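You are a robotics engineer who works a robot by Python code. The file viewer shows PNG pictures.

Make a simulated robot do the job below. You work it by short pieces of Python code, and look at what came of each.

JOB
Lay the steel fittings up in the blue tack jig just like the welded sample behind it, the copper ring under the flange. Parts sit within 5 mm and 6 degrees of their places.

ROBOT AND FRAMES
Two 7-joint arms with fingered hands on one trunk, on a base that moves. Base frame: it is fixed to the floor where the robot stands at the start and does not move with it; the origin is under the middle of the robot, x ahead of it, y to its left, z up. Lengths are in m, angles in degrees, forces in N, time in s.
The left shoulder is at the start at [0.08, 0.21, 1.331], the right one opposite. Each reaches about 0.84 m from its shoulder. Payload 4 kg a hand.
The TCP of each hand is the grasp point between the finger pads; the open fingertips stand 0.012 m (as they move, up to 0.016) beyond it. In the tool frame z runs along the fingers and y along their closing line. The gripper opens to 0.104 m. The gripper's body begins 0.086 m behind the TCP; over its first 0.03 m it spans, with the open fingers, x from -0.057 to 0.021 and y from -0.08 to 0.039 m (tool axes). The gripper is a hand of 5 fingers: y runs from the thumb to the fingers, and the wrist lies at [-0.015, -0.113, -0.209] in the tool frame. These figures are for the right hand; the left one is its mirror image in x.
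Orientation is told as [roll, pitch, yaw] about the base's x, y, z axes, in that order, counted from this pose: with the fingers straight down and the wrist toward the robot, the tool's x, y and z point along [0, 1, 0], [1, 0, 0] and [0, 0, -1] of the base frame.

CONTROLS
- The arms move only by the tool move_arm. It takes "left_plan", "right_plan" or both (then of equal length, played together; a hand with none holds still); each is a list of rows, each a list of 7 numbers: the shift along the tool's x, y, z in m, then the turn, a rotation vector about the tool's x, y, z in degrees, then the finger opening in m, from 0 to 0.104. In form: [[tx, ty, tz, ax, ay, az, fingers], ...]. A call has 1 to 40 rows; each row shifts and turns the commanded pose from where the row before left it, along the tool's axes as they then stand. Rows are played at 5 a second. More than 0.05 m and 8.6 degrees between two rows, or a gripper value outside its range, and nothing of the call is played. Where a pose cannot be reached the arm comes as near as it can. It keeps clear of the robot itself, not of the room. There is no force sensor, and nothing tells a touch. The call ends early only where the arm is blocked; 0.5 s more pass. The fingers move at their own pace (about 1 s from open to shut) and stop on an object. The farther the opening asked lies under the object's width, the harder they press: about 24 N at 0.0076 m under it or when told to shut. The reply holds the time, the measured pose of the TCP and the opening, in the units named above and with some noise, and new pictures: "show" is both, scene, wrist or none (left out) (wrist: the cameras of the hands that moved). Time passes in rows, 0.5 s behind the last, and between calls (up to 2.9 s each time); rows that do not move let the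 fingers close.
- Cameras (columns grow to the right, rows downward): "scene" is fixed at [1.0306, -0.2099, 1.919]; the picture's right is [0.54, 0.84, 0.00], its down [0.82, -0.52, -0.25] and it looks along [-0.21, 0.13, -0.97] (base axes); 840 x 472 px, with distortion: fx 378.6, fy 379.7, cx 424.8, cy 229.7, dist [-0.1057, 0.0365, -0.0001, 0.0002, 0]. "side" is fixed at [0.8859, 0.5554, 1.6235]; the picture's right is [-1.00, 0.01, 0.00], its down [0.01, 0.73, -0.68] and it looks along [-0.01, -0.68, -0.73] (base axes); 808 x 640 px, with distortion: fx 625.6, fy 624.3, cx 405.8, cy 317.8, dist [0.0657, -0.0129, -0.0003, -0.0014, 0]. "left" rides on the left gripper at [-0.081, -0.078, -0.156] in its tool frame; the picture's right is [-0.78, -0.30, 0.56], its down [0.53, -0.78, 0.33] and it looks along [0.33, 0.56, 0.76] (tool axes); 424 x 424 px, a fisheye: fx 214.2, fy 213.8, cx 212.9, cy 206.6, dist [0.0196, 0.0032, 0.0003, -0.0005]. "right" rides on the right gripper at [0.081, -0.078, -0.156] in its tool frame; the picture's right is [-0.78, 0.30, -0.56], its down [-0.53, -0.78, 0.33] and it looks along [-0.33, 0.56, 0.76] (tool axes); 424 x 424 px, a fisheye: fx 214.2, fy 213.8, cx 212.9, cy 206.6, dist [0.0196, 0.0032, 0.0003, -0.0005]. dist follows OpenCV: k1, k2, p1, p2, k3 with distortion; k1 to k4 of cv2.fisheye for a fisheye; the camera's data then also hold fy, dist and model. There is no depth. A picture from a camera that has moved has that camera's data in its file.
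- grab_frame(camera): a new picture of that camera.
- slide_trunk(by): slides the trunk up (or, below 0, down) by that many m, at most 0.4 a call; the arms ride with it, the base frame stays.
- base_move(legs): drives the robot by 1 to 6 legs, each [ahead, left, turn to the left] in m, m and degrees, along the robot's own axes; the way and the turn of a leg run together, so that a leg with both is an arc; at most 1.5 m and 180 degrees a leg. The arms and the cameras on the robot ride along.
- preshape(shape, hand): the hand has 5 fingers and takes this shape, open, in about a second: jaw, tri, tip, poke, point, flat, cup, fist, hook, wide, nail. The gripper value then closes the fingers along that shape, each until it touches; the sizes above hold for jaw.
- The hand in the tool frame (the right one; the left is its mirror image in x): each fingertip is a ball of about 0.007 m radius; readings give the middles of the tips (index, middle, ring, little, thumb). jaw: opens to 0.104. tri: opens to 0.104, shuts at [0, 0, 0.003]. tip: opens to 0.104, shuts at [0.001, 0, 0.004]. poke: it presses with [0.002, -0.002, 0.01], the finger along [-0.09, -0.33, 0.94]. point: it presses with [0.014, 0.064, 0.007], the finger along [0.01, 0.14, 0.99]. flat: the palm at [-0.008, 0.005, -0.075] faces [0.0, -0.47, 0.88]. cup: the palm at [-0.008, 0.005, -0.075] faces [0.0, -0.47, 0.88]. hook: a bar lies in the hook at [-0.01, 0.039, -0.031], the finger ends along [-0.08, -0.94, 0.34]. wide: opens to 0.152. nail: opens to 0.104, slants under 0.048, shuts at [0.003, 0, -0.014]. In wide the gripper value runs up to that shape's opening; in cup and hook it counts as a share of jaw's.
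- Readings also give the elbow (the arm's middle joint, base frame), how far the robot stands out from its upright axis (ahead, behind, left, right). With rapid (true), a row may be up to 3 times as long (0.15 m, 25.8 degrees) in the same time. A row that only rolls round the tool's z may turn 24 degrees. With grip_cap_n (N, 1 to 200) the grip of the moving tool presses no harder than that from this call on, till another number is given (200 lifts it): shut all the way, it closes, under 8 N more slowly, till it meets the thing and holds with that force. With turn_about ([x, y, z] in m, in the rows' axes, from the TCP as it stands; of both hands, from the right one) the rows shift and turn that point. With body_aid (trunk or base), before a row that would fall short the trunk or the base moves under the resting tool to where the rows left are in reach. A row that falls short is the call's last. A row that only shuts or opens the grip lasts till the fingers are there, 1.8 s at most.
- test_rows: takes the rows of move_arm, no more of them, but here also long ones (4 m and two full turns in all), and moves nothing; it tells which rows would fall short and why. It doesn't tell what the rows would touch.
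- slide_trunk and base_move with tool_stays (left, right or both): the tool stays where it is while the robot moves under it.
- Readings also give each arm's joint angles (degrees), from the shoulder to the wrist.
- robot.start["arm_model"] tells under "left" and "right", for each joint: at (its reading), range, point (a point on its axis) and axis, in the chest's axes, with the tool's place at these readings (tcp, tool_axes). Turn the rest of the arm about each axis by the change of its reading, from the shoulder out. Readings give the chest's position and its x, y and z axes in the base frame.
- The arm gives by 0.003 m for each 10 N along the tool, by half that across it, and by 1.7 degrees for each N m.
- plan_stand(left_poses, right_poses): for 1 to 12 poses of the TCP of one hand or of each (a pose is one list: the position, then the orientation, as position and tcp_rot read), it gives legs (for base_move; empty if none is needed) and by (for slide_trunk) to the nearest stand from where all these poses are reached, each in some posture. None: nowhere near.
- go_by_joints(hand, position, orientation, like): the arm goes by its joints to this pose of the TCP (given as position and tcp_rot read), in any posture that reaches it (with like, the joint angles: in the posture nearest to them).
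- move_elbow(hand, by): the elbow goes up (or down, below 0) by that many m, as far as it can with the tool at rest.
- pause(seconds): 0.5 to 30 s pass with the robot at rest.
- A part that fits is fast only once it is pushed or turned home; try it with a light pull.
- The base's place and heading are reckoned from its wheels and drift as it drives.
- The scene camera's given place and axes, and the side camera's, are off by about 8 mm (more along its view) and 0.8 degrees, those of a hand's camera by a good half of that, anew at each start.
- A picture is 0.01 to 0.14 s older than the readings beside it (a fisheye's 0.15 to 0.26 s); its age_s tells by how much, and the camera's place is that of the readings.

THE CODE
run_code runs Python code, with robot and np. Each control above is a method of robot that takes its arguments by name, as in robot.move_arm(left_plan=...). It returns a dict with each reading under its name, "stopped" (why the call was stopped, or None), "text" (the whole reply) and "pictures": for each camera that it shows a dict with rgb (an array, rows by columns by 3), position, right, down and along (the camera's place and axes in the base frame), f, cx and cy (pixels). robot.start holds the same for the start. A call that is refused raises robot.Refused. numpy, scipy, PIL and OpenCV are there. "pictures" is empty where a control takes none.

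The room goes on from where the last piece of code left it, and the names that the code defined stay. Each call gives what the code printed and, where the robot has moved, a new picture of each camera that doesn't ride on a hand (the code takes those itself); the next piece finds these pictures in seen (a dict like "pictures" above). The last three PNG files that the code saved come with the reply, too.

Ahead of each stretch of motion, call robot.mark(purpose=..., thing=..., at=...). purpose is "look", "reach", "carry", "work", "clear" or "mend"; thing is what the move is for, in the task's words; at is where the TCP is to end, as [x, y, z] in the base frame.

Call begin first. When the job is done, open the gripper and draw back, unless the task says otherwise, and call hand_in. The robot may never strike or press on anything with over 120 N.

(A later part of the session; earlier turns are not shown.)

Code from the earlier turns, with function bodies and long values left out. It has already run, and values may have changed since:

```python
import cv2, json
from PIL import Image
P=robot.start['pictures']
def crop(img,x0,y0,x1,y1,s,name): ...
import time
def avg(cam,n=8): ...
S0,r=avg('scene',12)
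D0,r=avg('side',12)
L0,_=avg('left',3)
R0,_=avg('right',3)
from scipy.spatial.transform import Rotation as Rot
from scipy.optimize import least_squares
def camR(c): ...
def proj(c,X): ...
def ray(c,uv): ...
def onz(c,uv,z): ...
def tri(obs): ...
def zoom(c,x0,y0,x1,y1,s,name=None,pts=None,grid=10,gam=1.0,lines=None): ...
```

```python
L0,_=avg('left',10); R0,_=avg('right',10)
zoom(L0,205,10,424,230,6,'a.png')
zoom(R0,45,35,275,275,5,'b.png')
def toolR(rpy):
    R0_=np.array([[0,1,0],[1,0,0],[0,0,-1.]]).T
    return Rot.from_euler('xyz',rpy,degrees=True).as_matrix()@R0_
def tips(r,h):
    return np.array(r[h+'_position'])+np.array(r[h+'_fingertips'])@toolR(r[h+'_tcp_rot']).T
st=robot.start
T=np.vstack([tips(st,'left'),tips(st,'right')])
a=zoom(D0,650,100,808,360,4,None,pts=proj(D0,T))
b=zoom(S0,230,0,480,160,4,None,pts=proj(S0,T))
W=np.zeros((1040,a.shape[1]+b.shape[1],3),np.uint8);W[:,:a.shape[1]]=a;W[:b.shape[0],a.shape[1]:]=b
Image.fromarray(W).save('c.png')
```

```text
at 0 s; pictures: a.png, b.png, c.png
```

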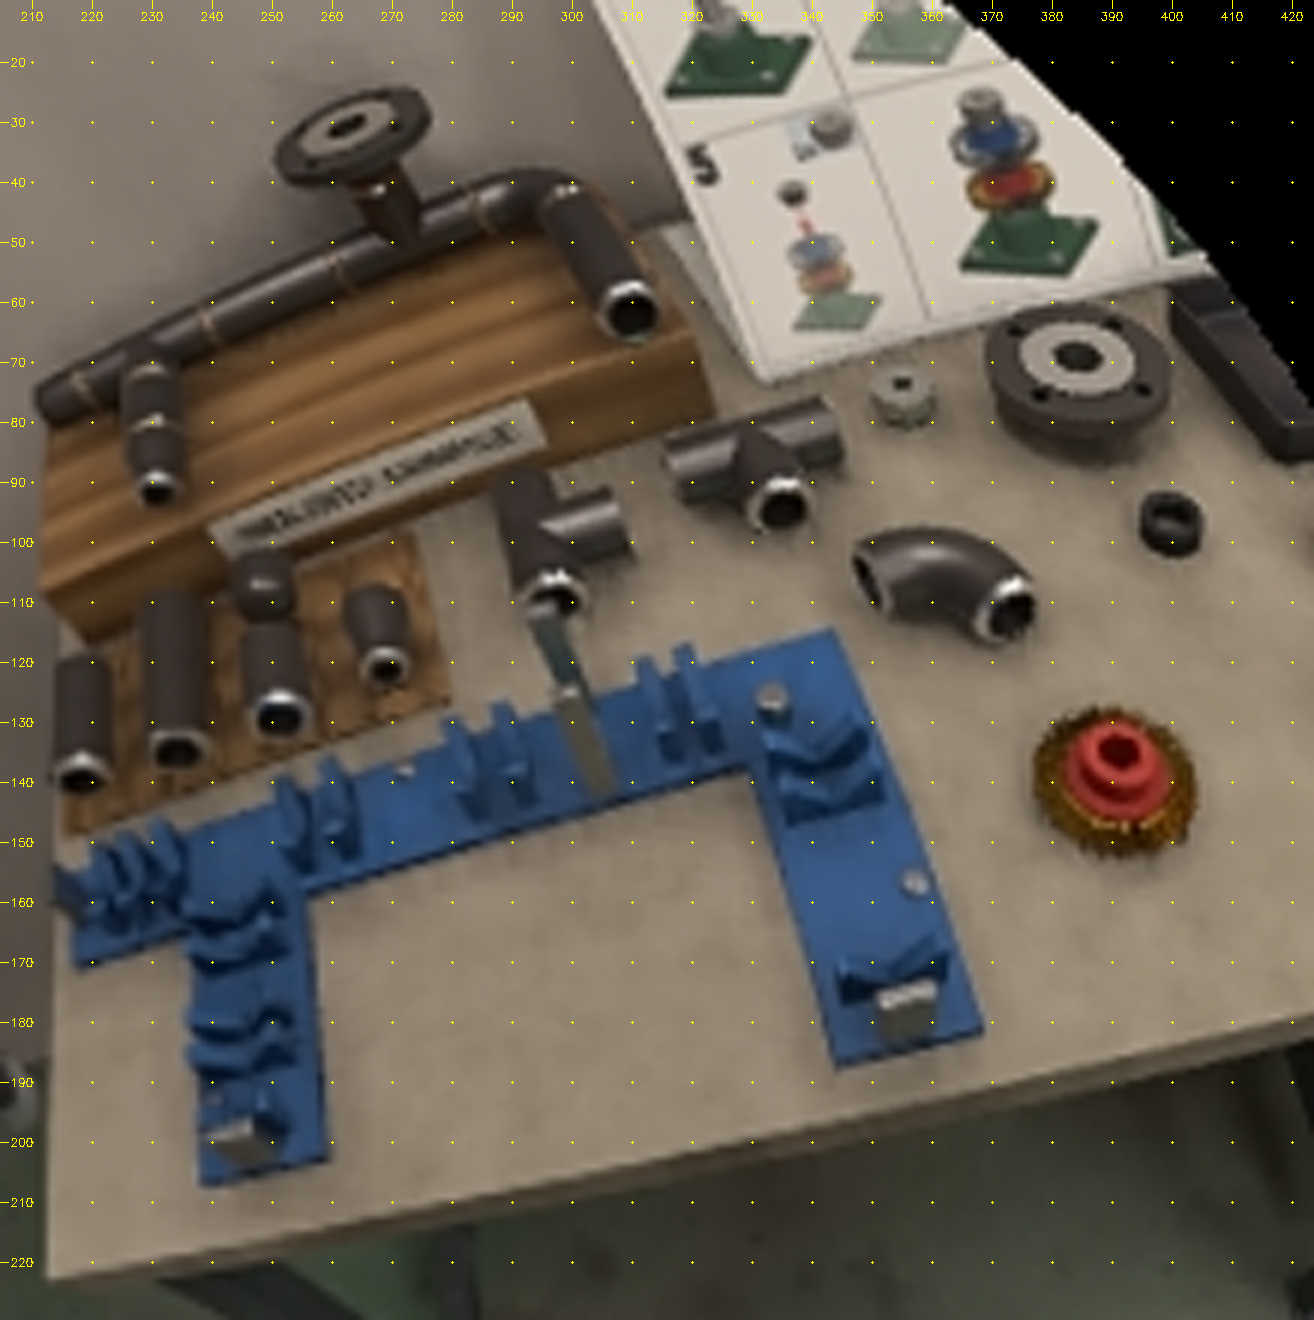

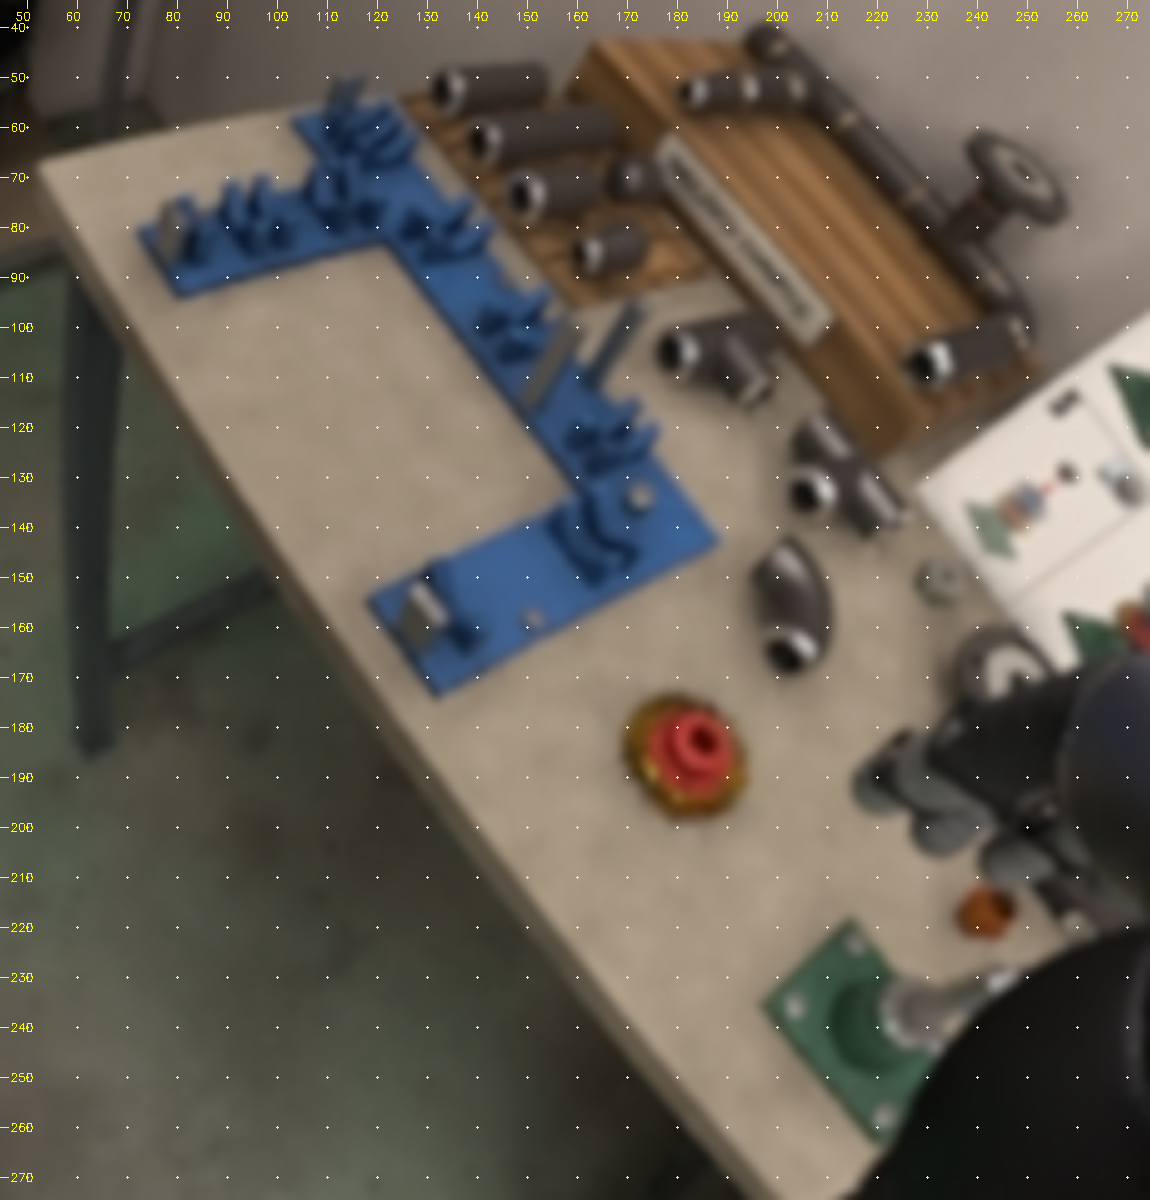

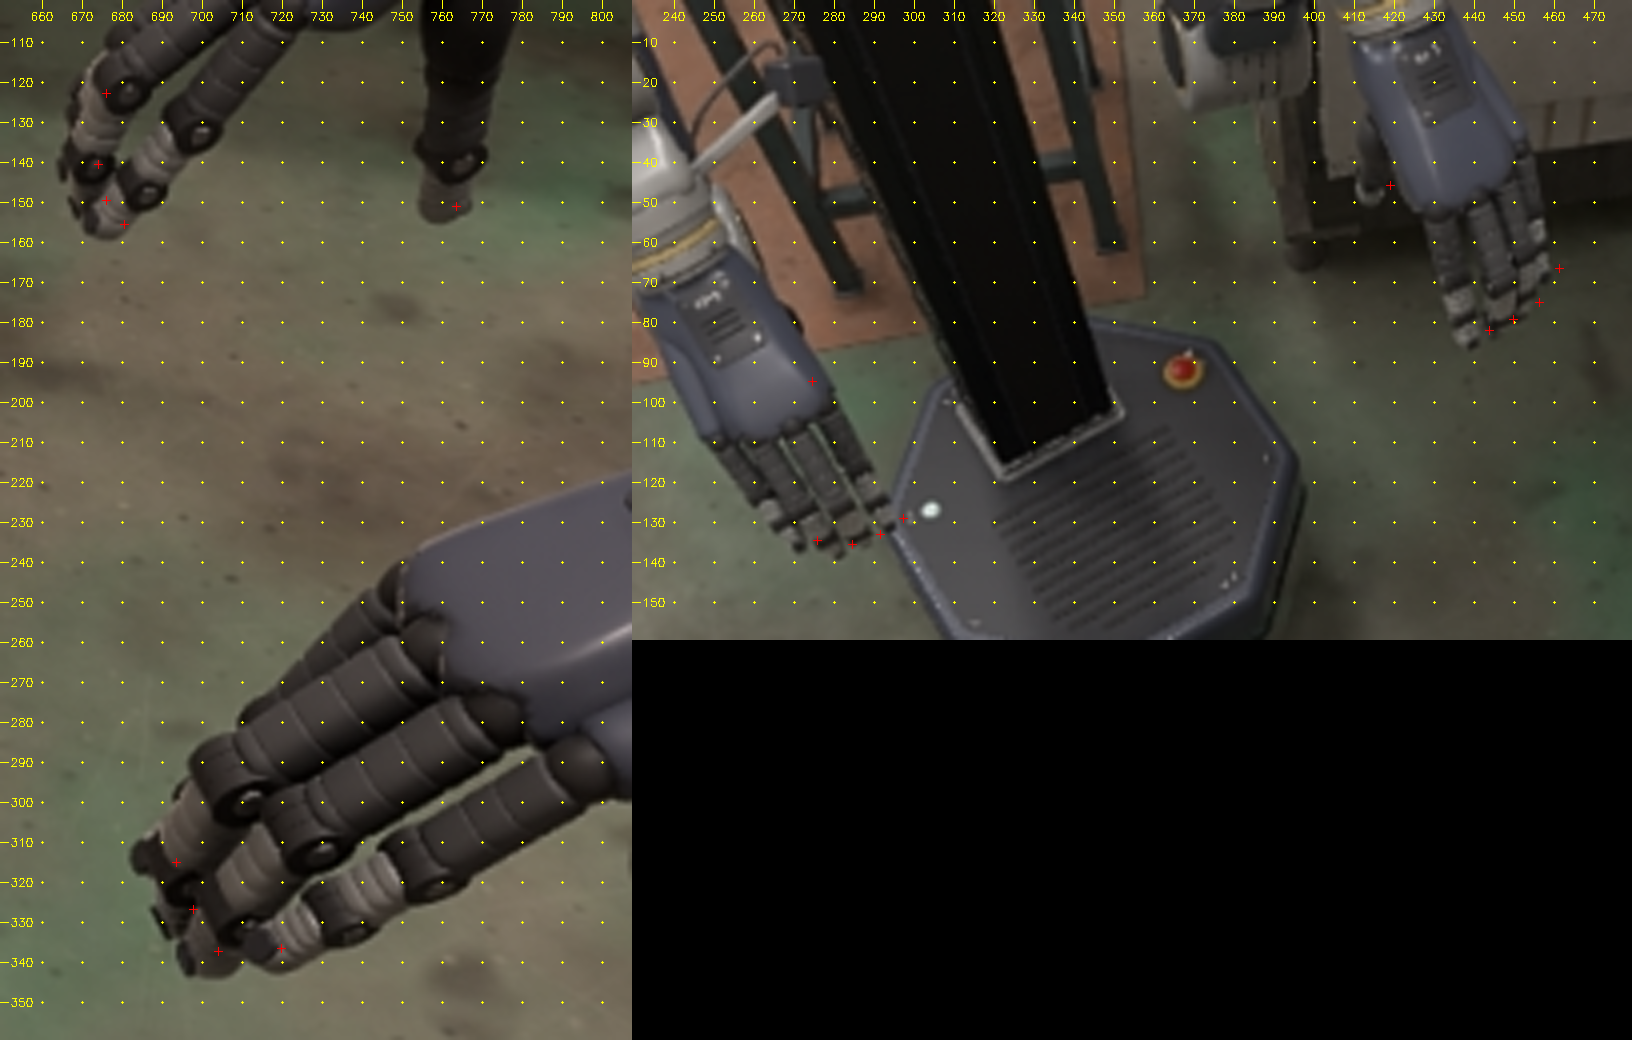

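```python
def zc(x0,y0,s): return lambda u,v:(x0+(u+.5)/s-.5,y0+(v+.5)/s-.5)
OBS=[]  # (view, pointname, uv)
VIEWS={'S':S0,'D':D0,'L0':L0,'R0':R0}
def add(view,conv,**k):
    for n,p in k.items(): OBS.append((view,n,np.array(conv(*p))))
add('S',zc(360,160,8),jFR=(175,819),jA1=(91,266),jA2=(252,240),jI1=(315,617),jB1=(824,166),jB2=(983,141),jI2=(899,517),jI3=(1066,490),jE1=(1253,457),jE2=(1290,616),
  b1=(138,428),b2=(769,680),b3=(979,227),pin=(267,673),pN=(499,553),pF=(524,697),sL=(164,237),sR=(916,137),sC=(1265,515),tNL=(1184,41))
add('D',zc(390,295,8),jFR=(367,104),jA1=(1347,372),jA2=(1280,601),jI1=(556,396),b1=(1014,308),pin=(495,248),pN=(439,378),pF=(182,306),sL=(1316,373))
add('D',zc(320,410,7),jB1=(1320,552),jB2=(1233,845),jI3=(523,590),jE1=(371,935),jE2=(58,815),b3=(1061,720),sR=(1270,600),sC=(227,730))
add('D',zc(200,230,3.2),b2=(616,570))
add('L0',zc(205,10,6),jFR=(832,629),jA1=(984,1027),jA2=(836,1062),jI1=(752,765),jB1=(328,1157),jB2=(200,1181),jI2=(305,888),jE1=(75,964),b1=(915,884),b2=(407,768),pin=(772,696),pN=(567,693),pF=(543,608),sL=(906,990),sR=(233,1128),tNL=(48,1277),
  fc=(1077,355),fh1=(1142,388),fh2=(1041,394),fh3=(1016,329),fh4=(1113,325),sfc=(347,126),nut=(902,383),red=(1118,750))
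add('R0',zc(45,35,5),jFR=(720,541),jA1=(437,695),jA2=(367,602),jB1=(180,295),jB2=(137,232),jE1=(292,120),b1=(533,619),pin=(639,494),tNL=(40,165),red=(703,741),g1=(795,1006),g2=(856,944),g4=(884,1116))
add('S',zc(225,200,7),fc=(674,769),fh1=(611,692),fh2=(751,705),fh3=(737,846),fh4=(595,835),nut=(914,812),red=(828,189),g1=(516,150),g2=(528,274),g3=(353,304),blue=(158,234),purp=(176,496),ring=(433,484),tNR=(12,94))
add('D',zc(360,160,5),fc=(273,292),fh4=(255,235),fh1=(371,286),fh2=(292,358),fh3=(174,307),nut=(108,448),red=(786,614),g1=(988,441),g2=(844,408),g4=(1030,326),blue=(1043,178),purp=(765,118),ring=(662,249))
add('S',zc(290,150,4),sfc=(656,952),sh1=(601,915),sh2=(697,893),sh3=(712,991),sh4=(619,1011))
add('D',zc(70,190,4),sfc=(497,166),sh4=(479,111),sh1=(600,144),sh2=(519,230),sh3=(394,195))
def adj(c,p):
    q=dict(c); R=camR(c); q['position']=c['position']+p[:3]@R
    R2=Rot.from_rotvec(p[3:6]).as_matrix()@R
    q['right'],q['down'],q['along']=R2; return q
def mount(v): return {'S':'S','D':'D','L':'L','R':'R'}[v[0]]
KNOWN=[('D',tips(st,'right')[4],np.array([760.,148.5]),1.5),('S',tips(st,'left')[4],np.array([413.8,47.]),1.2)]
PLANE=[['jFR','jA1','jA2','jI1','jB1','jB2','jI2','jI3','jE1','jE2'],['b1','b2','b3'],['pN','pF'],['fh1','fh2','fh3','fh4'],['sh1','sh2','sh3','sh4'],['g1','g2','g3','g4'],['tNL','tNR']]
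def BA(verbose=True):
    global CP,PT
    names=sorted(set(n for v,n,uv in OBS if sum(1 for o in OBS if o[1]==n)>=2 or any(n in g for g in PLANE)))
    X0=[]
    for n in names:
        ob=[(VIEWS[v],uv) for v,m,uv in OBS if m==n]
        X0.append(tri(ob)[0] if len(ob)>1 else onz(ob[0][0],ob[0][1],0.85)[0])
    ms=['S','D','L','R']; hv=[v for v in VIEWS if v[0] in 'LR']
    sig=np.array([[.005,.005,.009]+[np.radians(.55)]*3]*2+[[.003,.003,.004]+[np.radians(.35)]*3]*2)
    sv=np.array([.0006]*3+[np.radians(.12)]*3)
    idx={n:i for i,n in enumerate(names)}
    def un(x): return x[:24].reshape(4,6),x[24:24+6*len(hv)].reshape(-1,6),x[24+6*len(hv):].reshape(-1,3)
    def cams(cp,vp):
        C={}
        for v in VIEWS:
            p=cp[ms.index(mount(v))]
            if v in hv: p=p+vp[hv.index(v)]
            C[v]=adj(VIEWS[v],p)
        return C
    byv={v:([idx[n] for w,n,uv in OBS if w==v and n in idx],np.array([uv for w,n,uv in OBS if w==v and n in idx])) for v in VIEWS}
    def res(x):
        cp,vp,X=un(x);C=cams(cp,vp);r=[(cp/sig).ravel(),(vp/sv).ravel()]
        for v,(ii,uv) in byv.items():
            if len(ii): r.append(((proj(C[v],X[ii])-uv)/0.4).ravel())
        for v,Xk,uv,s in KNOWN: r.append((proj(C[v],Xk)[0]-uv)/s)
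        for g in PLANE:
            z=X[[idx[n] for n in g if n in idx],2]; r.append((z-z.mean())/0.0003)
        return np.concatenate(r)
    x0=np.r_[np.zeros(24+6*len(hv)),np.ravel(X0)]
    s=least_squares(res,x0,loss='soft_l1',f_scale=2,x_scale=0.01)
    cp,vp,X=un(s.x);C=cams(cp,vp);CP=dict(zip(ms,cp));PT=dict(zip(names,X))
    cov=np.linalg.inv(s.jac.T@s.jac); sd=np.sqrt(np.diag(cov))[24+6*len(hv):].reshape(-1,3)
    if verbose:
        for m in ms: print(m,np.round(CP[m][:3]*1000,1),np.round(np.degrees(CP[m][3:]),2))
        for v,n,uv in OBS:
            if n in idx:
                e=proj(C[v],PT[n])[0]-uv
                if np.abs(e).max()>0.8: print('res',v,n,e.round(1))
        for v,Xk,uv,s_ in KNOWN: print('known',v,(proj(C[v],Xk)[0]-uv).round(1))
        print('sd pin',sd[idx['pin']].round(4))
    return C
C=BA()
for n,X in PT.items(): print(n,X.round(4))
```

```text
S [ 1.9 -0.3 -0.3] [-0.06 -0.84  0.08]
D [ 2.2  0.8 11.8] [-0.12 -0.32 -0.35]
L [-1.   1.7 -4.1] [0.25 0.28 0.07]
R [ 1.6  1.2 -4. ] [ 0.23 -0.12 -0.18]
res R0 jA2 [-0.2 -0.9]
known D [ 0.9 -0.3]
known S [-0.6 -0.5]
sd pin [0.0026 0.0025 0.0038]
b1 [ 0.6854 -0.1374  0.8326]
b2 [0.8926 0.0081 0.8326]
b3 [0.7897 0.1753 0.8326]
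blue [ 0.5326 -0.4958  0.8466]
fc [ 0.8474 -0.4131  0.8598]
fh1 [ 0.8089 -0.4196  0.8576]
fh2 [ 0.8413 -0.3756  0.8577]
fh3 [ 0.8858 -0.4075  0.8576]
fh4 [ 0.8532 -0.4522  0.8576]
g1 [ 0.5786 -0.3499  0.8332]
g2 [ 0.6297 -0.3709  0.8332]
g3 [ 0.6008 -0.4408  0.8332]
g4 [ 0.5497 -0.4185  0.8332]
jA1 [ 0.6189 -0.1206  0.8288]
jA2 [ 0.6426 -0.0629  0.8286]
jB1 [0.7357 0.14   0.8287]
jB2 [0.7599 0.1982 0.8287]
jE1 [0.9191 0.2117 0.8287]
jE2 [0.9773 0.1877 0.8287]
jFR [ 0.817  -0.2015  0.8288]
jI1 [ 0.7815 -0.1194  0.8286]
jI2 [0.8674 0.085  0.8288]
jI3 [0.8909 0.1449 0.8287]
nut [ 0.911  -0.3428  0.8429]
pF [ 0.8607 -0.0799  0.9027]
pN [ 0.8131 -0.0603  0.9027]
pin [ 0.7935 -0.1456  0.8447]
purp [ 0.6392 -0.5382  0.8483]
red [ 0.6719 -0.2436  0.8478]
ring [ 0.6938 -0.4425  0.8551]
sC [0.9437 0.1891 0.8644]
sL [ 0.6363 -0.0933  0.8626]
sR [0.7527 0.166  0.8609]
sfc [ 1.1931 -0.2159  0.9931]
sh1 [ 1.1576 -0.2312  0.9918]
sh2 [ 1.1781 -0.1787  0.9919]
sh3 [ 1.2289 -0.2008  0.9918]
sh4 [ 1.2081 -0.252   0.9918]
tNL [0.7663 0.2923 0.8235]
tNR [ 0.4296 -0.5305  0.8235]
at 0 s; pictures: none, as the robot has not moved
```

```python
def setframe():
    global YAW,U,V,O,RJ
    d=[PT['jE2']-PT['jFR'],PT['jE1']-PT['jI1'],PT['tNL']-PT['tNR']]
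    a=[-np.degrees(np.arctan2(x[0],x[1])) for x in d]
    d2=[PT['jFR']-PT['jA1'],PT['jI1']-PT['jA2'],PT['jI3']-PT['jB2']]
    print(np.round(a,2),[round(np.degrees(np.arctan2(x[1],x[0])),2) for x in d2])
    YAW=np.mean(a[:2]); RJ=Rot.from_euler('z',YAW,degrees=True).as_matrix(); U,V=RJ[:,0],RJ[:,1]
    uu=np.mean([PT[k]@U for k in ['jFR','jE2']])/2+np.mean([PT[k]@U for k in ['jI1','jI2','jI3','jE1']])/2
    vv=np.mean([PT[k]@V for k in ['jFR','jA1']])/2+np.mean([PT[k]@V for k in ['jI1','jA2']])/2
    O=uu*U+vv*V; O[2]=PT['jFR'][2]
setframe()
def J2W(p): return np.array(p,float)@RJ.T+O
def W2J(p): return (np.array(p,float)-O)@RJ
print(YAW,O)
for n,X in PT.items(): print(n,(W2J(X)*1000).round(1))
def ortho(c,u0,u1,v0,v1,z,s=3,name=None,grid=20,gam=1):
    # mm; picture: up = +u (far), left = +v
    us=np.arange(u1,u0,-1/s); vs=np.arange(v1,v0,-1/s)
    vv,uu=np.meshgrid(vs,us); X=J2W(np.c_[uu.ravel(),vv.ravel(),np.full(uu.size,z)]/1000)
    p=proj(c,X).reshape(*uu.shape,2).astype(np.float32)
    im=cv2.remap(c['rgb'],p[...,0],p[...,1],cv2.INTER_CUBIC)
    if gam!=1: im=(255*(im/255.)**gam).astype(np.uint8)
    if grid:
        for u in range((u0//grid+1)*grid,u1,grid):
            y=int((u1-u)*s); cv2.putText(im,str(u),(2,y+4),0,0.38,(255,255,0),1)
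            for v in range((v0//grid+1)*grid,v1,grid): cv2.circle(im,(int((v1-v)*s),y),1,(255,255,0),-1)
        for v in range((v0//grid+1)*grid,v1,grid): cv2.putText(im,str(v),(int((v1-v)*s)-12,12),0,0.38,(255,255,0),1)
    if name: Image.fromarray(im).save(name)
    return im
ortho(C['S'],-210,200,-120,420,12,3,'a.png',gam=.8)
ortho(C['S'],170,450,-80,420,95,3,'b.png',gam=.8)
for n,pp in dict(sampleTopNL=[(290+(1000+.5)/4-.5,150+(585+.5)/4-.5),(70+(531+.5)/4-.5,190+(1062+.5)/4-.5)]).items():
    X,e=tri([(C['S'],pp[0]),(C['D'],pp[1])]); print(n,W2J(X)*1000,e)
```

```text
[-22.37 -22.55 -22.26] [np.float64(-22.22), np.float64(-22.15), np.float64(-22.13)]
-22.462735981635564 [ 0.79917668 -0.16091286  0.82877773]
b1 [-114.1  -21.8    3.9]
b2 [ 21.8 191.9   3.8]
b3 [-137.2  307.     3.8]
blue [-118.4 -411.4   17.9]
fc [ 141.  -214.6   31.1]
fh1 [ 107.8 -235.3   28.9]
fh2 [ 121.  -182.3   28.9]
fh3 [ 174.3 -194.7   28.9]
fh4 [ 161.2 -248.5   28.8]
g1 [-131.6 -259.     4.4]
g2 [ -76.4 -258.8    4.4]
g3 [ -76.4 -334.4    4.4]
g4 [-132.1 -333.4    4.4]
jA1 [-182.   -31.6    0. ]
jA2 [-182.1   30.8   -0.2]
jB1 [-1.737e+02  2.539e+02 -1.000e-01]
jB2 [-1.735e+02  3.168e+02 -1.000e-01]
jE1 [-3.160e+01  3.902e+02 -1.000e-01]
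jE2 [ 3.140e+01  3.902e+02 -1.000e-01]
jFR [ 32.  -30.7   0. ]
jI1 [-32.1  31.6  -0.2]
jI2 [-30.9 253.3  -0. ]
jI3 [-3.210e+01  3.176e+02 -1.000e-01]
nut [ 172.8 -125.4   14.1]
pF [25.9 98.4 73.9]
pN [-25.6  98.3  73.9]
pin [-11.1  12.   15.9]
purp [  -3.7 -409.8   19.6]
red [ -86.1 -125.    19. ]
ring [  10.2 -300.5   26.3]
sC [-2.000e-01  3.787e+02  3.560e+01]
sL [-176.3    0.3   33.9]
sR [-167.9  284.3   32.1]
sfc [385.   99.7 164.4]
sh1 [358.1  72.  163. ]
sh2 [356.9 128.3 163.2]
sh3 [412.3 127.3 163. ]
sh4 [412.7  72.  163. ]
tNL [-203.5  406.2   -5.2]
tNR [-200.3 -482.7   -5.2]
sampleTopNL [212.40313625 383.61023048  56.00278245] [array([-0.4, -0.3]), array([-1. ,  0.1])]
at 0 s; pictures: a.png, b.png
```

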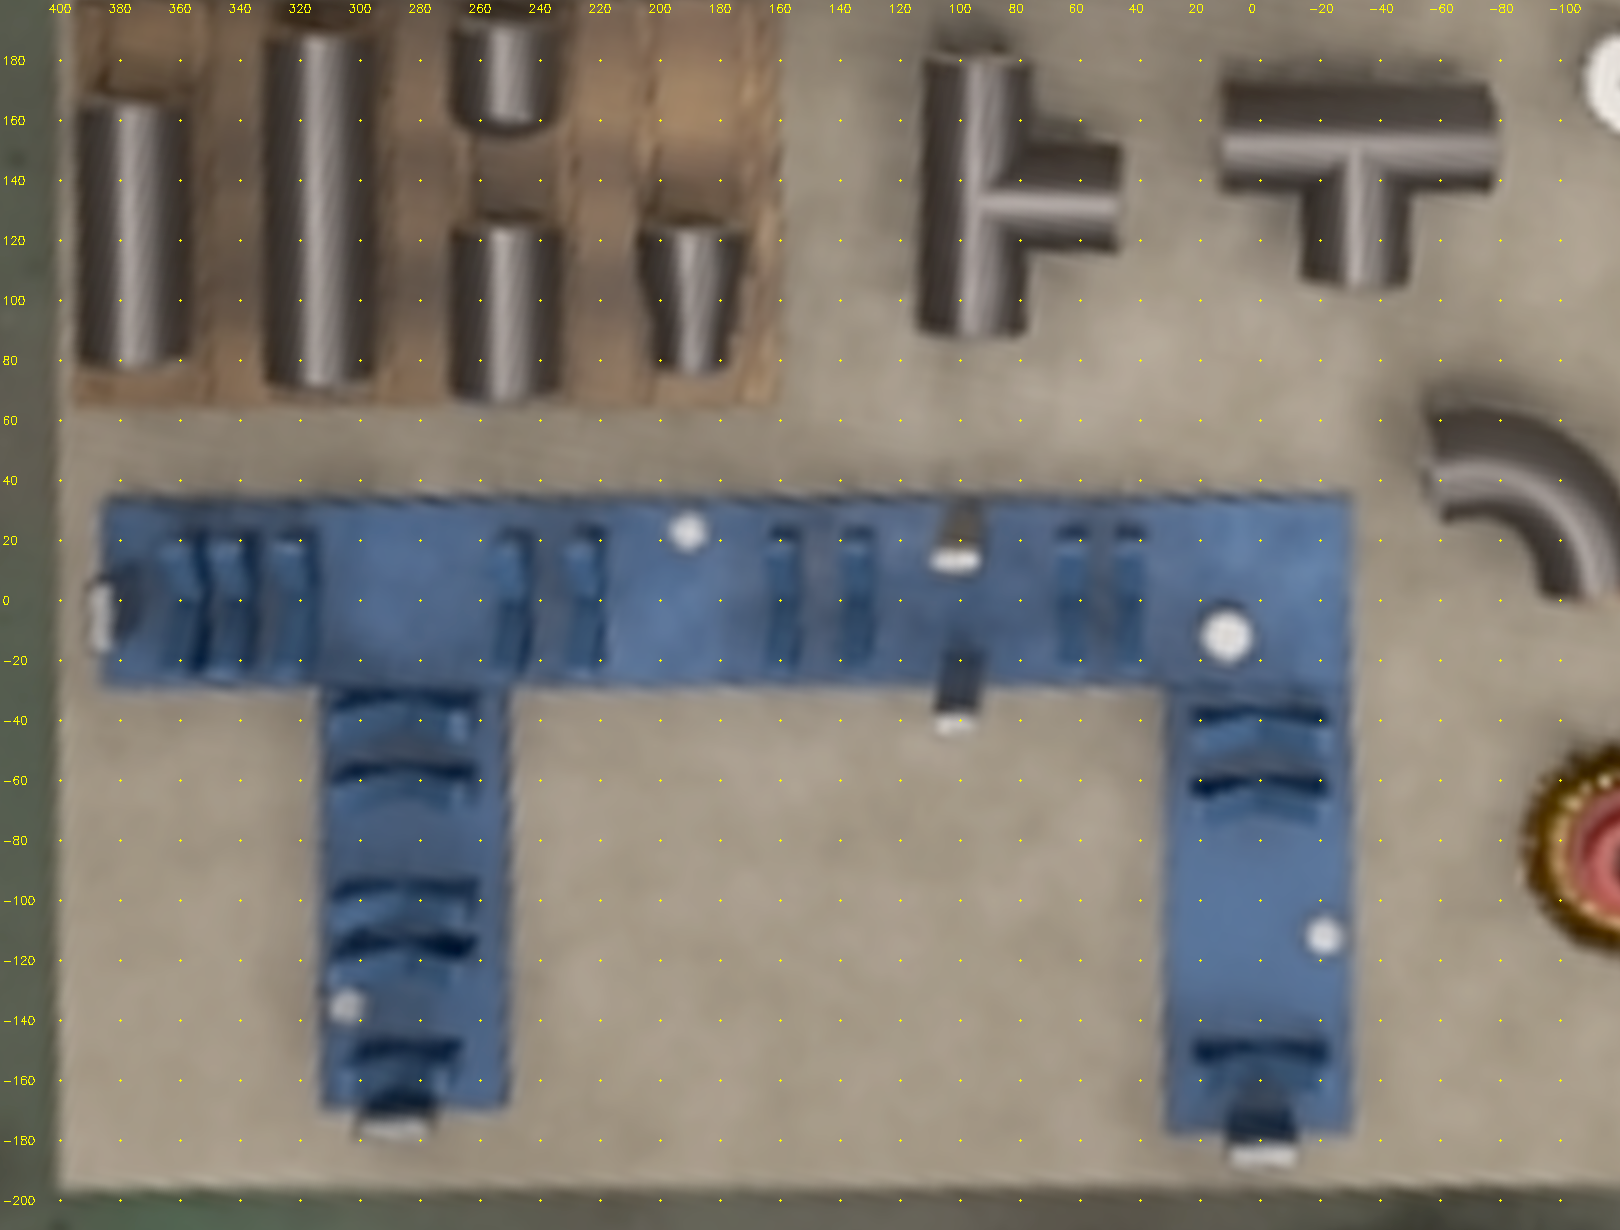

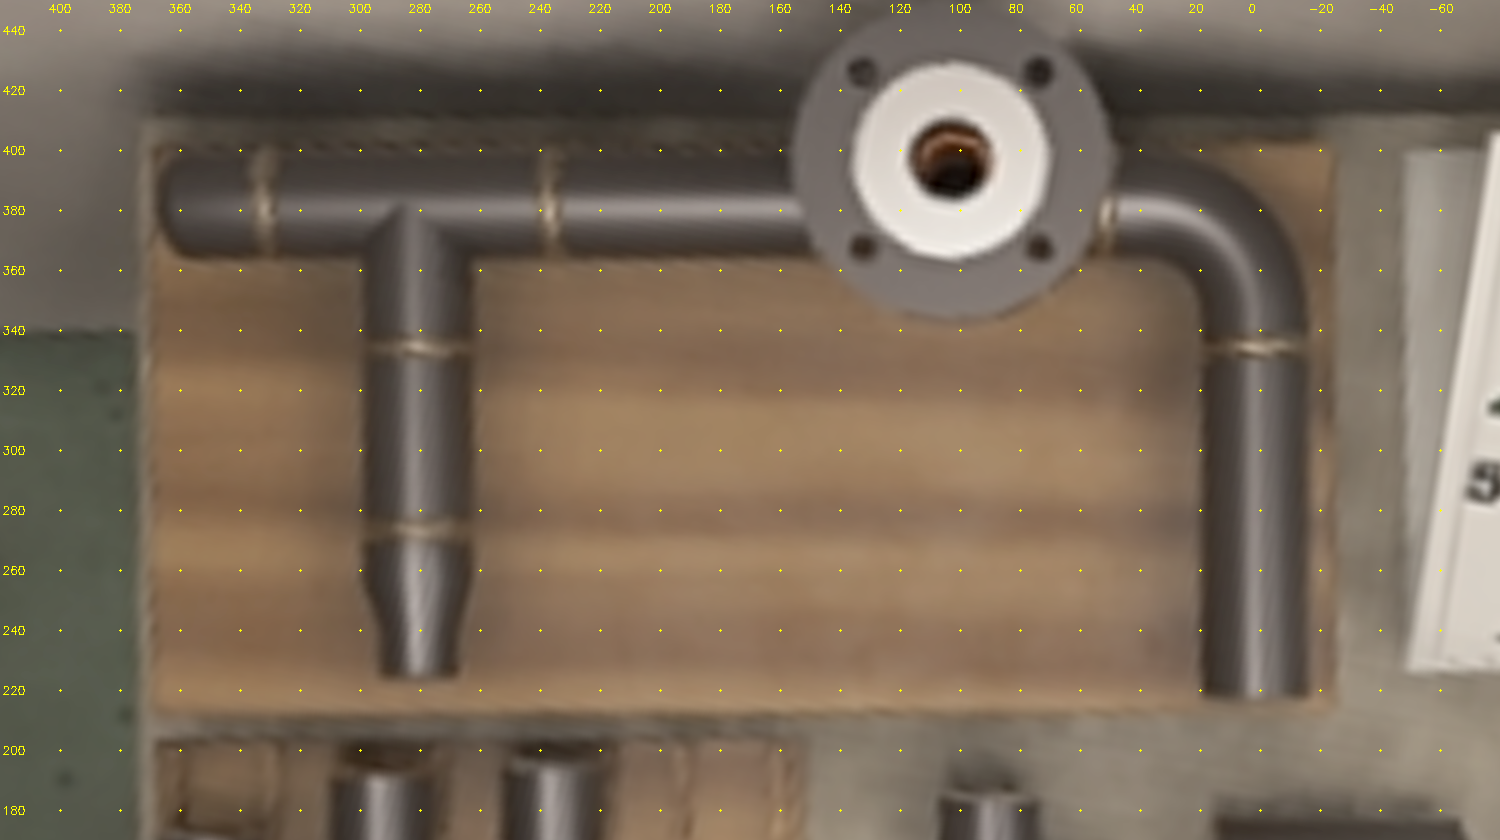

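```python
zoom(C['D'],220,355,380,530,7,'a.png',gam=.75)
zoom(C['D'],310,190,510,370,6,'b.png',gam=.75)
zoom(C['D'],75,200,345,420,5,'c.png',gam=.7)
```

```text
at 0 s; pictures: a.png, b.png, c.png
```

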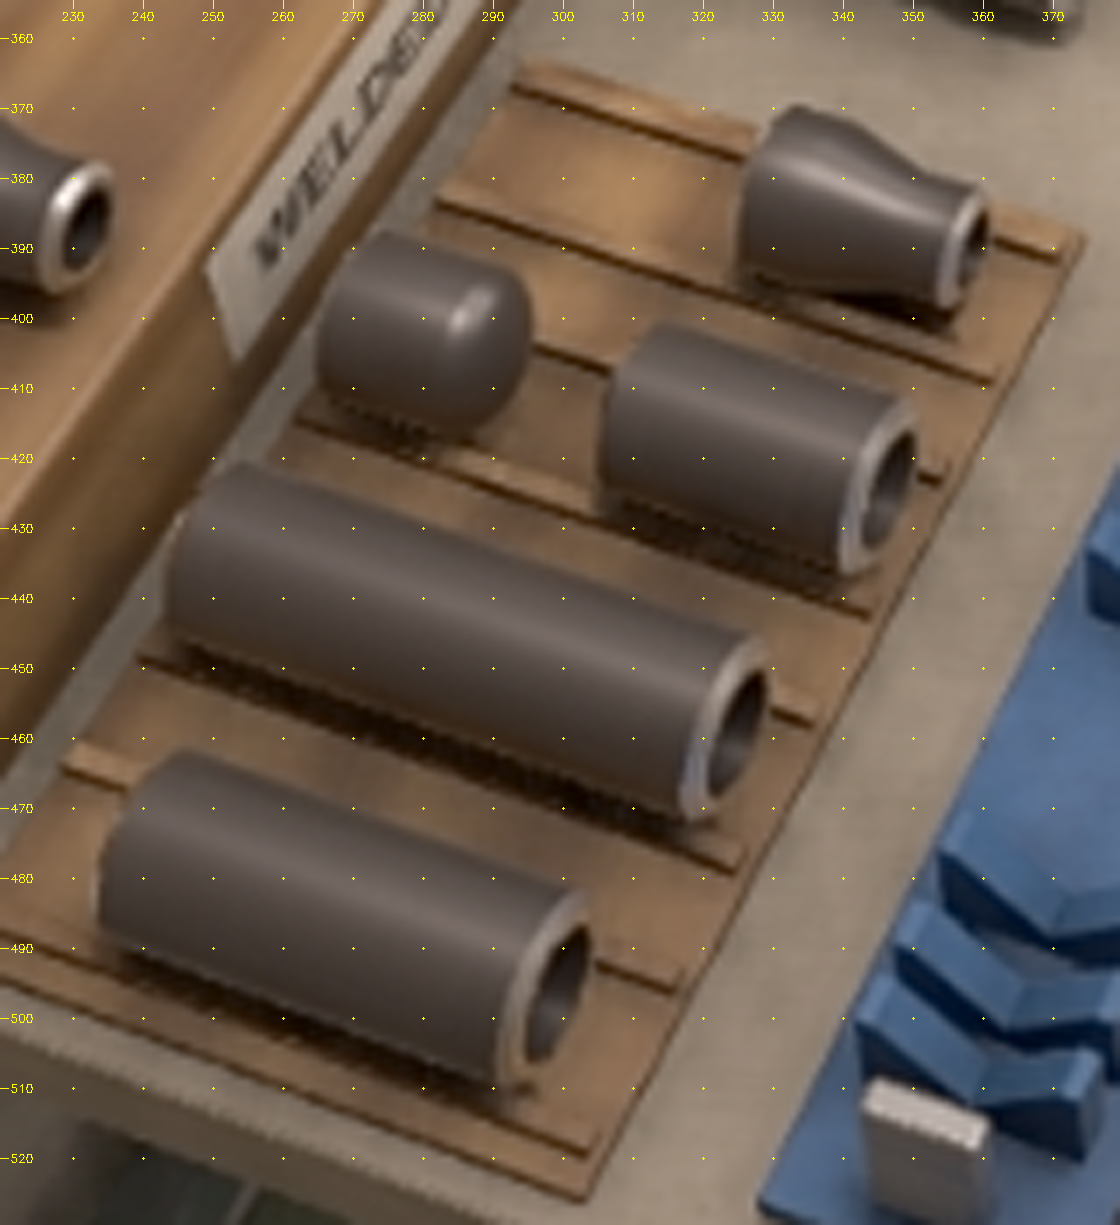

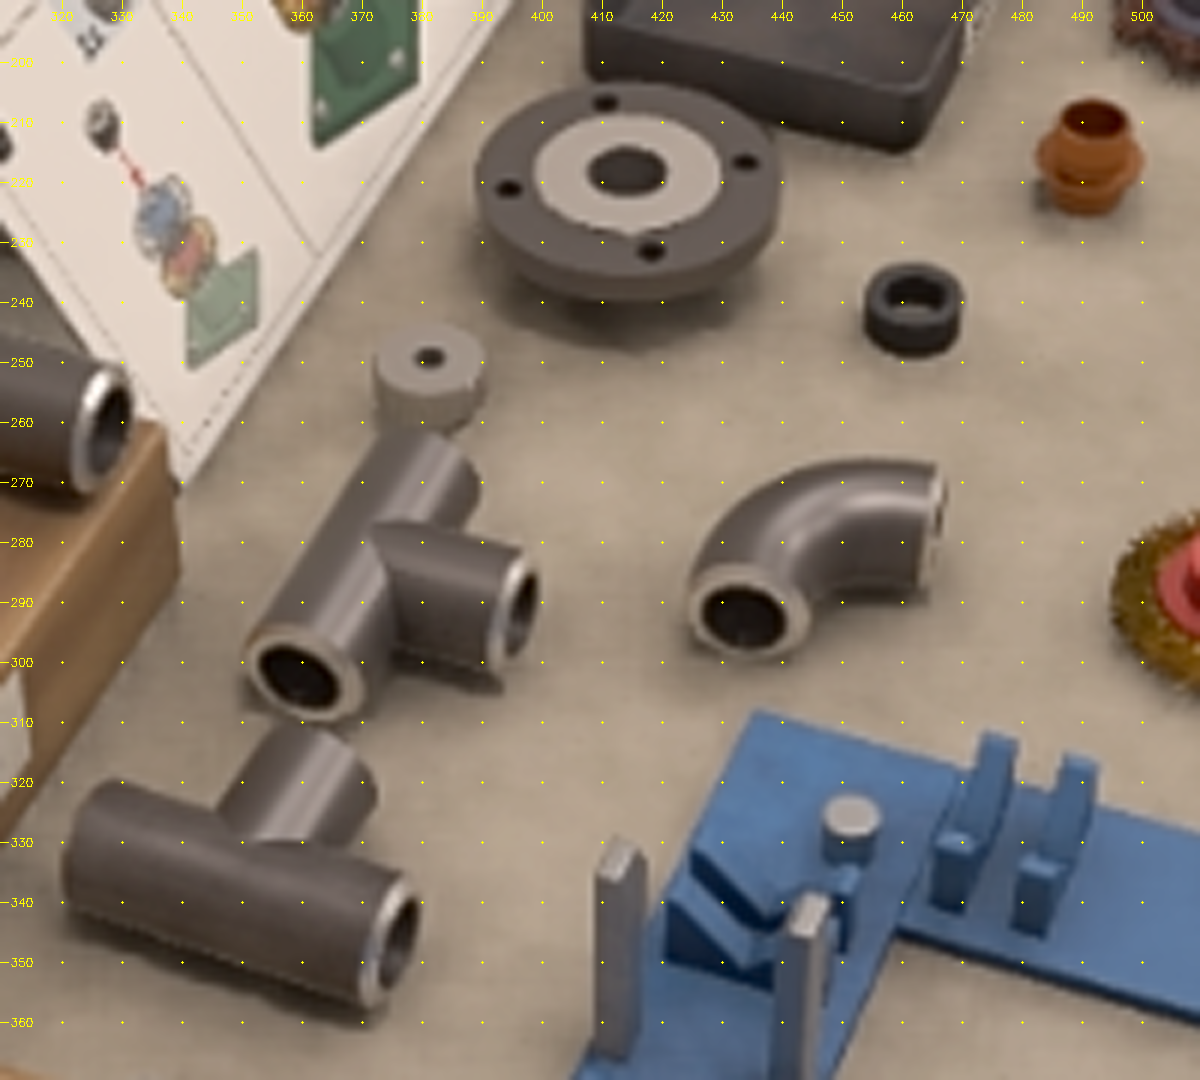

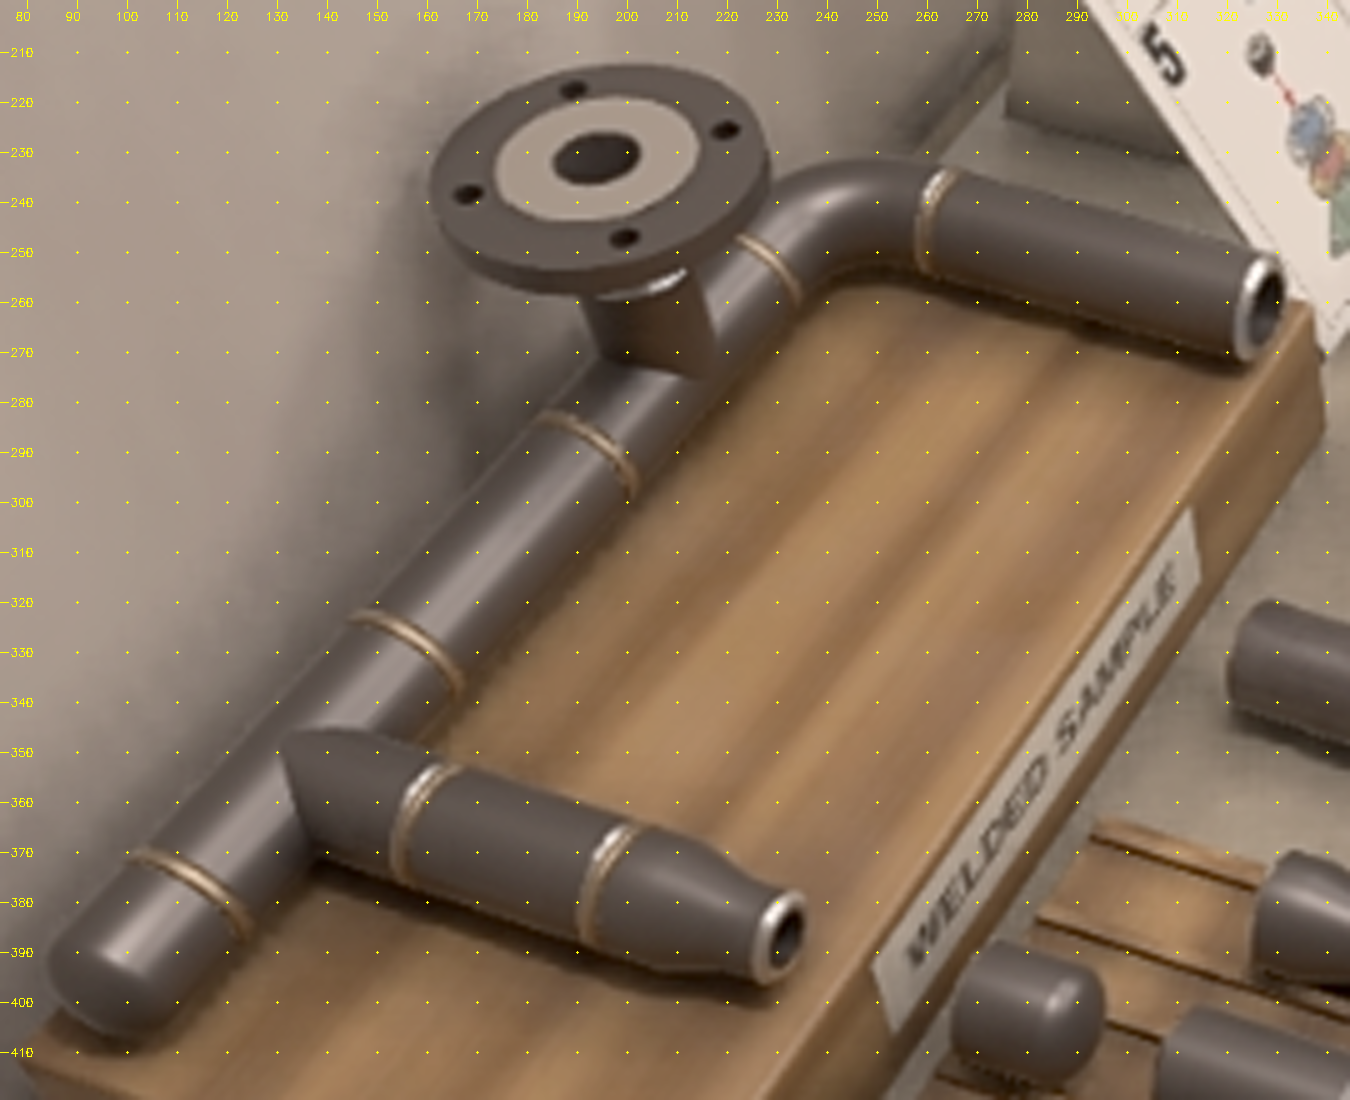

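```python
from scipy.ndimage import map_coordinates, gaussian_filter
TH=np.linspace(0,2*np.pi,40,endpoint=False)
def circ(c,ax,r,th=TH):
    ax=np.array(ax,float);ax/=np.linalg.norm(ax); a=np.cross(ax,[0.3,0.2,1.] if abs(ax[2])<.9 else [1,0,0]);a/=np.linalg.norm(a);b=np.cross(ax,a)
    return np.array(c,float)+r*(np.outer(np.cos(th),a)+np.outer(np.sin(th),b))
def rev(prof,ax=(1,0,0)): return np.vstack([circ(np.array(ax,float)*x,ax,r) for x,r in prof])
DM=dict(R=17.5,A=46.,E=48.,long=120.,med=90.,short=60.,cap=36.,red=51.,r2=13.,bv=2.)
def shape(kind,d):
    R=d['R'];b=d['bv']
    if kind in('long','med','short'):
        h=d[kind]/2; return [rev([(-h,R-3),(-h+b,R),(h-b,R),(h,R-3)])]
    if kind=='tee':
        h=d['A']; return [rev([(-h,R-3),(-h+b,R),(h-b,R),(h,R-3)]),rev([(0,R),(h-b,R),(h,R-3)],(0,1,0))]
    if kind=='elbow':  # origin: corner of the centre lines; ends at (E,0,0),(0,E,0)
        E=d['E'];a=np.r_[0,np.linspace(b/E,np.pi/2-b/E,9),np.pi/2];rs=[R-3]+[R]*9+[R-3]
        cs=[circ((E-E*np.sin(t),E-E*np.cos(t),0),(-np.cos(t),np.sin(t),0),r) for t,r in zip(a,rs)]
        return [np.vstack(cs[i:i+2]) for i in range(len(cs)-1)]
    if kind=='cap':   # origin mid length, dome to +x
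        h=d['cap']/2;k=d.get('dome',11.)
        return [rev([(-h,R-3),(-h+b,R)]+[(h-k+k*np.sin(t),R*np.cos(t)+.01) for t in np.linspace(0,np.pi/2,7)])]
    if kind=='red':   # small end to +x
        h=d['red']/2;r=d['r2']
        return [rev([(-h,R-3),(-h+b,R),(-h+12,R),(h-12,r)]),rev([(h-12,r),(h-b,r),(h,r-2.5)])]
    if kind=='flange':  # origin at top face
        return [rev([(-1.5,d['FR']),(-d['FT'],d['FR'])],(0,0,1)),rev([(-d['FT'],d.get('hub',25)),(-d['FH']+4,R),(-d['FH'],R-3)],(0,0,1))]
    if kind=='ring':  # origin at collar middle
        h=d['RH']/2
        return [rev([(-h,d['rr']-1),(-h+4,d['rr']),(h-4,d['rr']),(h,d['rr']-1)],(0,0,1)),rev([(-1.5,d['rc']),(1.5,d['rc'])],(0,0,1))]
def place(kind,pose,d=None):
    R=Rot.from_euler('xyz',pose[3:6],degrees=True).as_matrix()
    return [J2W((p@R.T+pose[:3])/1000) for p in shape(kind,d or DM)]
def hulls(c,pcs):
    H=[]
    for p in pcs:
        q=proj(c,p); i=cv2.convexHull(q.astype(np.float32),returnPoints=False)[:,0]; H.append(q[i])
    return H
def sdist(H,P):
    out=[]
    for h in H:
        a=h;b=np.roll(h,-1,0);e=b-a;L=np.linalg.norm(e,axis=1);ok=L>1e-6;a=a[ok];e=e[ok];L=L[ok]
        w=P[:,None]-a[None];t=np.clip((w*e).sum(2)/L**2,0,1);dd=np.linalg.norm(w-t[...,None]*e,axis=2).min(1)
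        cr=e[None,:,0]*w[...,1]-e[None,:,1]*w[...,0]; ins=(cr>=0).all(1)|(cr<=0).all(1)
        out.append(np.where(ins,-dd,dd))
    return np.min(out,0)
def outline(H,step=1.):
    P=[];N=[]
    for h in H:
        cen=h.mean(0);hh=np.vstack([h,h[:1]]);s=np.r_[0,np.cumsum(np.linalg.norm(np.diff(hh,axis=0),axis=1))]
        t=np.arange(0,s[-1],step);p=np.c_[np.interp(t,s,hh[:,0]),np.interp(t,s,hh[:,1])]
        e=np.roll(p,-1,0)-np.roll(p,1,0);n=np.c_[e[:,1],-e[:,0]];n/=np.linalg.norm(n,axis=1)[:,None]+1e-9
        n*=np.sign(((p-cen)*n).sum(1))[:,None];P.append(p);N.append(n)
    P=np.vstack(P);N=np.vstack(N);k=sdist(H,P+N*.4)>0.3
    return P[k],N[k]
def edges(c,P,N,w=2.5,thr=4):
    im=np.sqrt(c['rgb'].astype(np.float32)*255) if c.get('sq') else c['rgb'].astype(np.float32)
    t=np.arange(-w,w+.01,.125);q=P[:,None]+t[None,:,None]*N[:,None]
    def smp(q): return cv2.remap(im,q[...,0].astype(np.float32),q[...,1].astype(np.float32),cv2.INTER_CUBIC)
    g=smp(q+.5*N[:,None])-smp(q-.5*N[:,None]);m=np.linalg.norm(g,axis=2)
    sc=m*np.exp(-(t/w/1.2)**2)
    pk=np.zeros_like(m,bool);pk[:,1:-1]=(m[:,1:-1]>=m[:,:-2])&(m[:,1:-1]>=m[:,2:])
    i=(sc*pk).argmax(1);mm=(m*pk)[np.arange(len(P)),i];ok=mm>thr
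    return (P+t[i][:,None]*N)[ok],np.clip(mm[ok]/40,0.15,1)
def fit(make,x0,cams,sig,ws=(3,2,1.5),occ=None):
    x=np.array(x0,float);x0=x.copy();sig=np.array(sig,float)
    for w in ws:
        E=[]
        for c in cams:
            P,N=outline(hulls(c,make(x)))
            if occ:
                k=sdist(hulls(c,occ),P)>1.5;P,N=P[k],N[k]
            E.append(edges(c,P,N,w))
        def res(x):
            pcs=make(x);return np.concatenate([sdist(hulls(c,pcs),e)*wt/.4 for c,(e,wt) in zip(cams,E) if len(e)]+[(x-x0)/sig])
        s=least_squares(res,x,loss='cauchy',diff_step=None,x_scale=1,max_nfev=12,jac=lambda x:numjac(res,x));x=s.x
    return x
def numjac(f,x,h=0.05):
    f0=f(x);return np.array([(f(x+h*np.eye(len(x))[i])-f0)/h for i in range(len(x))]).T
def over(c,items,box,s,name=None,gam=.75,grid=0):
    z=zoom(c,*box,s,None,grid=grid,gam=gam)
    for pcs in items:
        P,N=outline(hulls(c,pcs),3/s if s>3 else 1)
        for p in P:
            u=int(round((p[0]-box[0]+.5)*s-.5));v=int(round((p[1]-box[1]+.5)*s-.5))
            if 0<=u<z.shape[1]-1 and 0<=v<z.shape[0]-1: z[v:v+2,u:u+1]=(0,255,0)
    if name: Image.fromarray(z).save(name)
    return z
DM.update(FR=50.,FT=12.,FH=36.,RH=31.,rr=11.5,rc=17.)
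ZT=-5.3
PO=dict(med=[122,376,16,0,0,0],long=[130,313,16,0,0,0],short=[96,251,16,0,0,0],cap=[173,251,16,0,0,180],red=[100,190,16,0,0,180],
  teeA=[134,94,12,0,0,180],teeB=[153,-33,12,0,0,90],elbow=[46,-105,12,0,0,90],flange=[141,-214.6,31,0,0,0],ring=[10.2,-300.5,10.5,0,0,0])
KIND={k:('tee' if k[:3]=='tee' else k) for k in PO}
FREE=dict(med=['R','med'],long=['R','long'],short=['R','short'],cap=['R','cap'],red=['red','r2'],teeA=['R','A'],teeB=['R','A'],elbow=['R','E'],flange=['FR','FT'],ring=['RH','rr','rc'])
t0=time.time();items=[]
for k in PO:
    def mk(x,k=k):
        d=dict(DM);d.update(zip(FREE[k],x[5:]));return place(KIND[k],np.r_[x[:3],0,x[4],x[3]],d)
    x=fit(mk,PO[k][:3]+[PO[k][5],0]+[DM[a] for a in FREE[k]],[C['S'],C['D']],[5,5,3,8,3 if k=='red' else .1]+[4]*len(FREE[k]))
    print(k,x.round(1),FREE[k]);items.append(mk(x));PO[k]=list(x[:3])+[0,x[4],x[3]]
print(time.time()-t0)
over(C['S'],items,(275,240,545,335),6,'a.png');over(C['D'],items,(220,190,510,520),4,'b.png')
over(C['L0'],items,(205,50,424,160),7,'c.png')
```

```text
med [125.  374.1  16.2  -0.    0.   18.8  88.5] ['R', 'med']
long [133.5 312.4  16.    0.    0.   18.7 118.8] ['R', 'long']
short [ 9.910e+01  2.507e+02  1.640e+01 -1.000e-01  0.000e+00  1.850e+01
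  5.880e+01] ['R', 'short']
cap [174.5 251.   17.3 180.7  -0.   18.4  40. ] ['R', 'cap']
red [102.7 189.2  17.6 180.6   4.2  49.   13.5] ['red', 'r2']
teeA [136.2  94.9  11.8 178.   -0.   18.8  46.9] ['R', 'A']
teeB [154.  -31.9  13.1  89.7   0.   18.4  45.4] ['R', 'A']
elbow [  47.1 -104.1    8.4   87.2   -0.    16.7   44.5] ['R', 'E']
flange [ 141.5 -217.    29.    -3.1   -0.    49.2   13. ] ['FR', 'FT']
ring [   9.9 -299.7   10.6   -0.4   -0.    31.1   12.5   17.3] ['RH', 'rr', 'rc']
17.115741729736328
at 0 s; pictures: a.png, b.png, c.png
```

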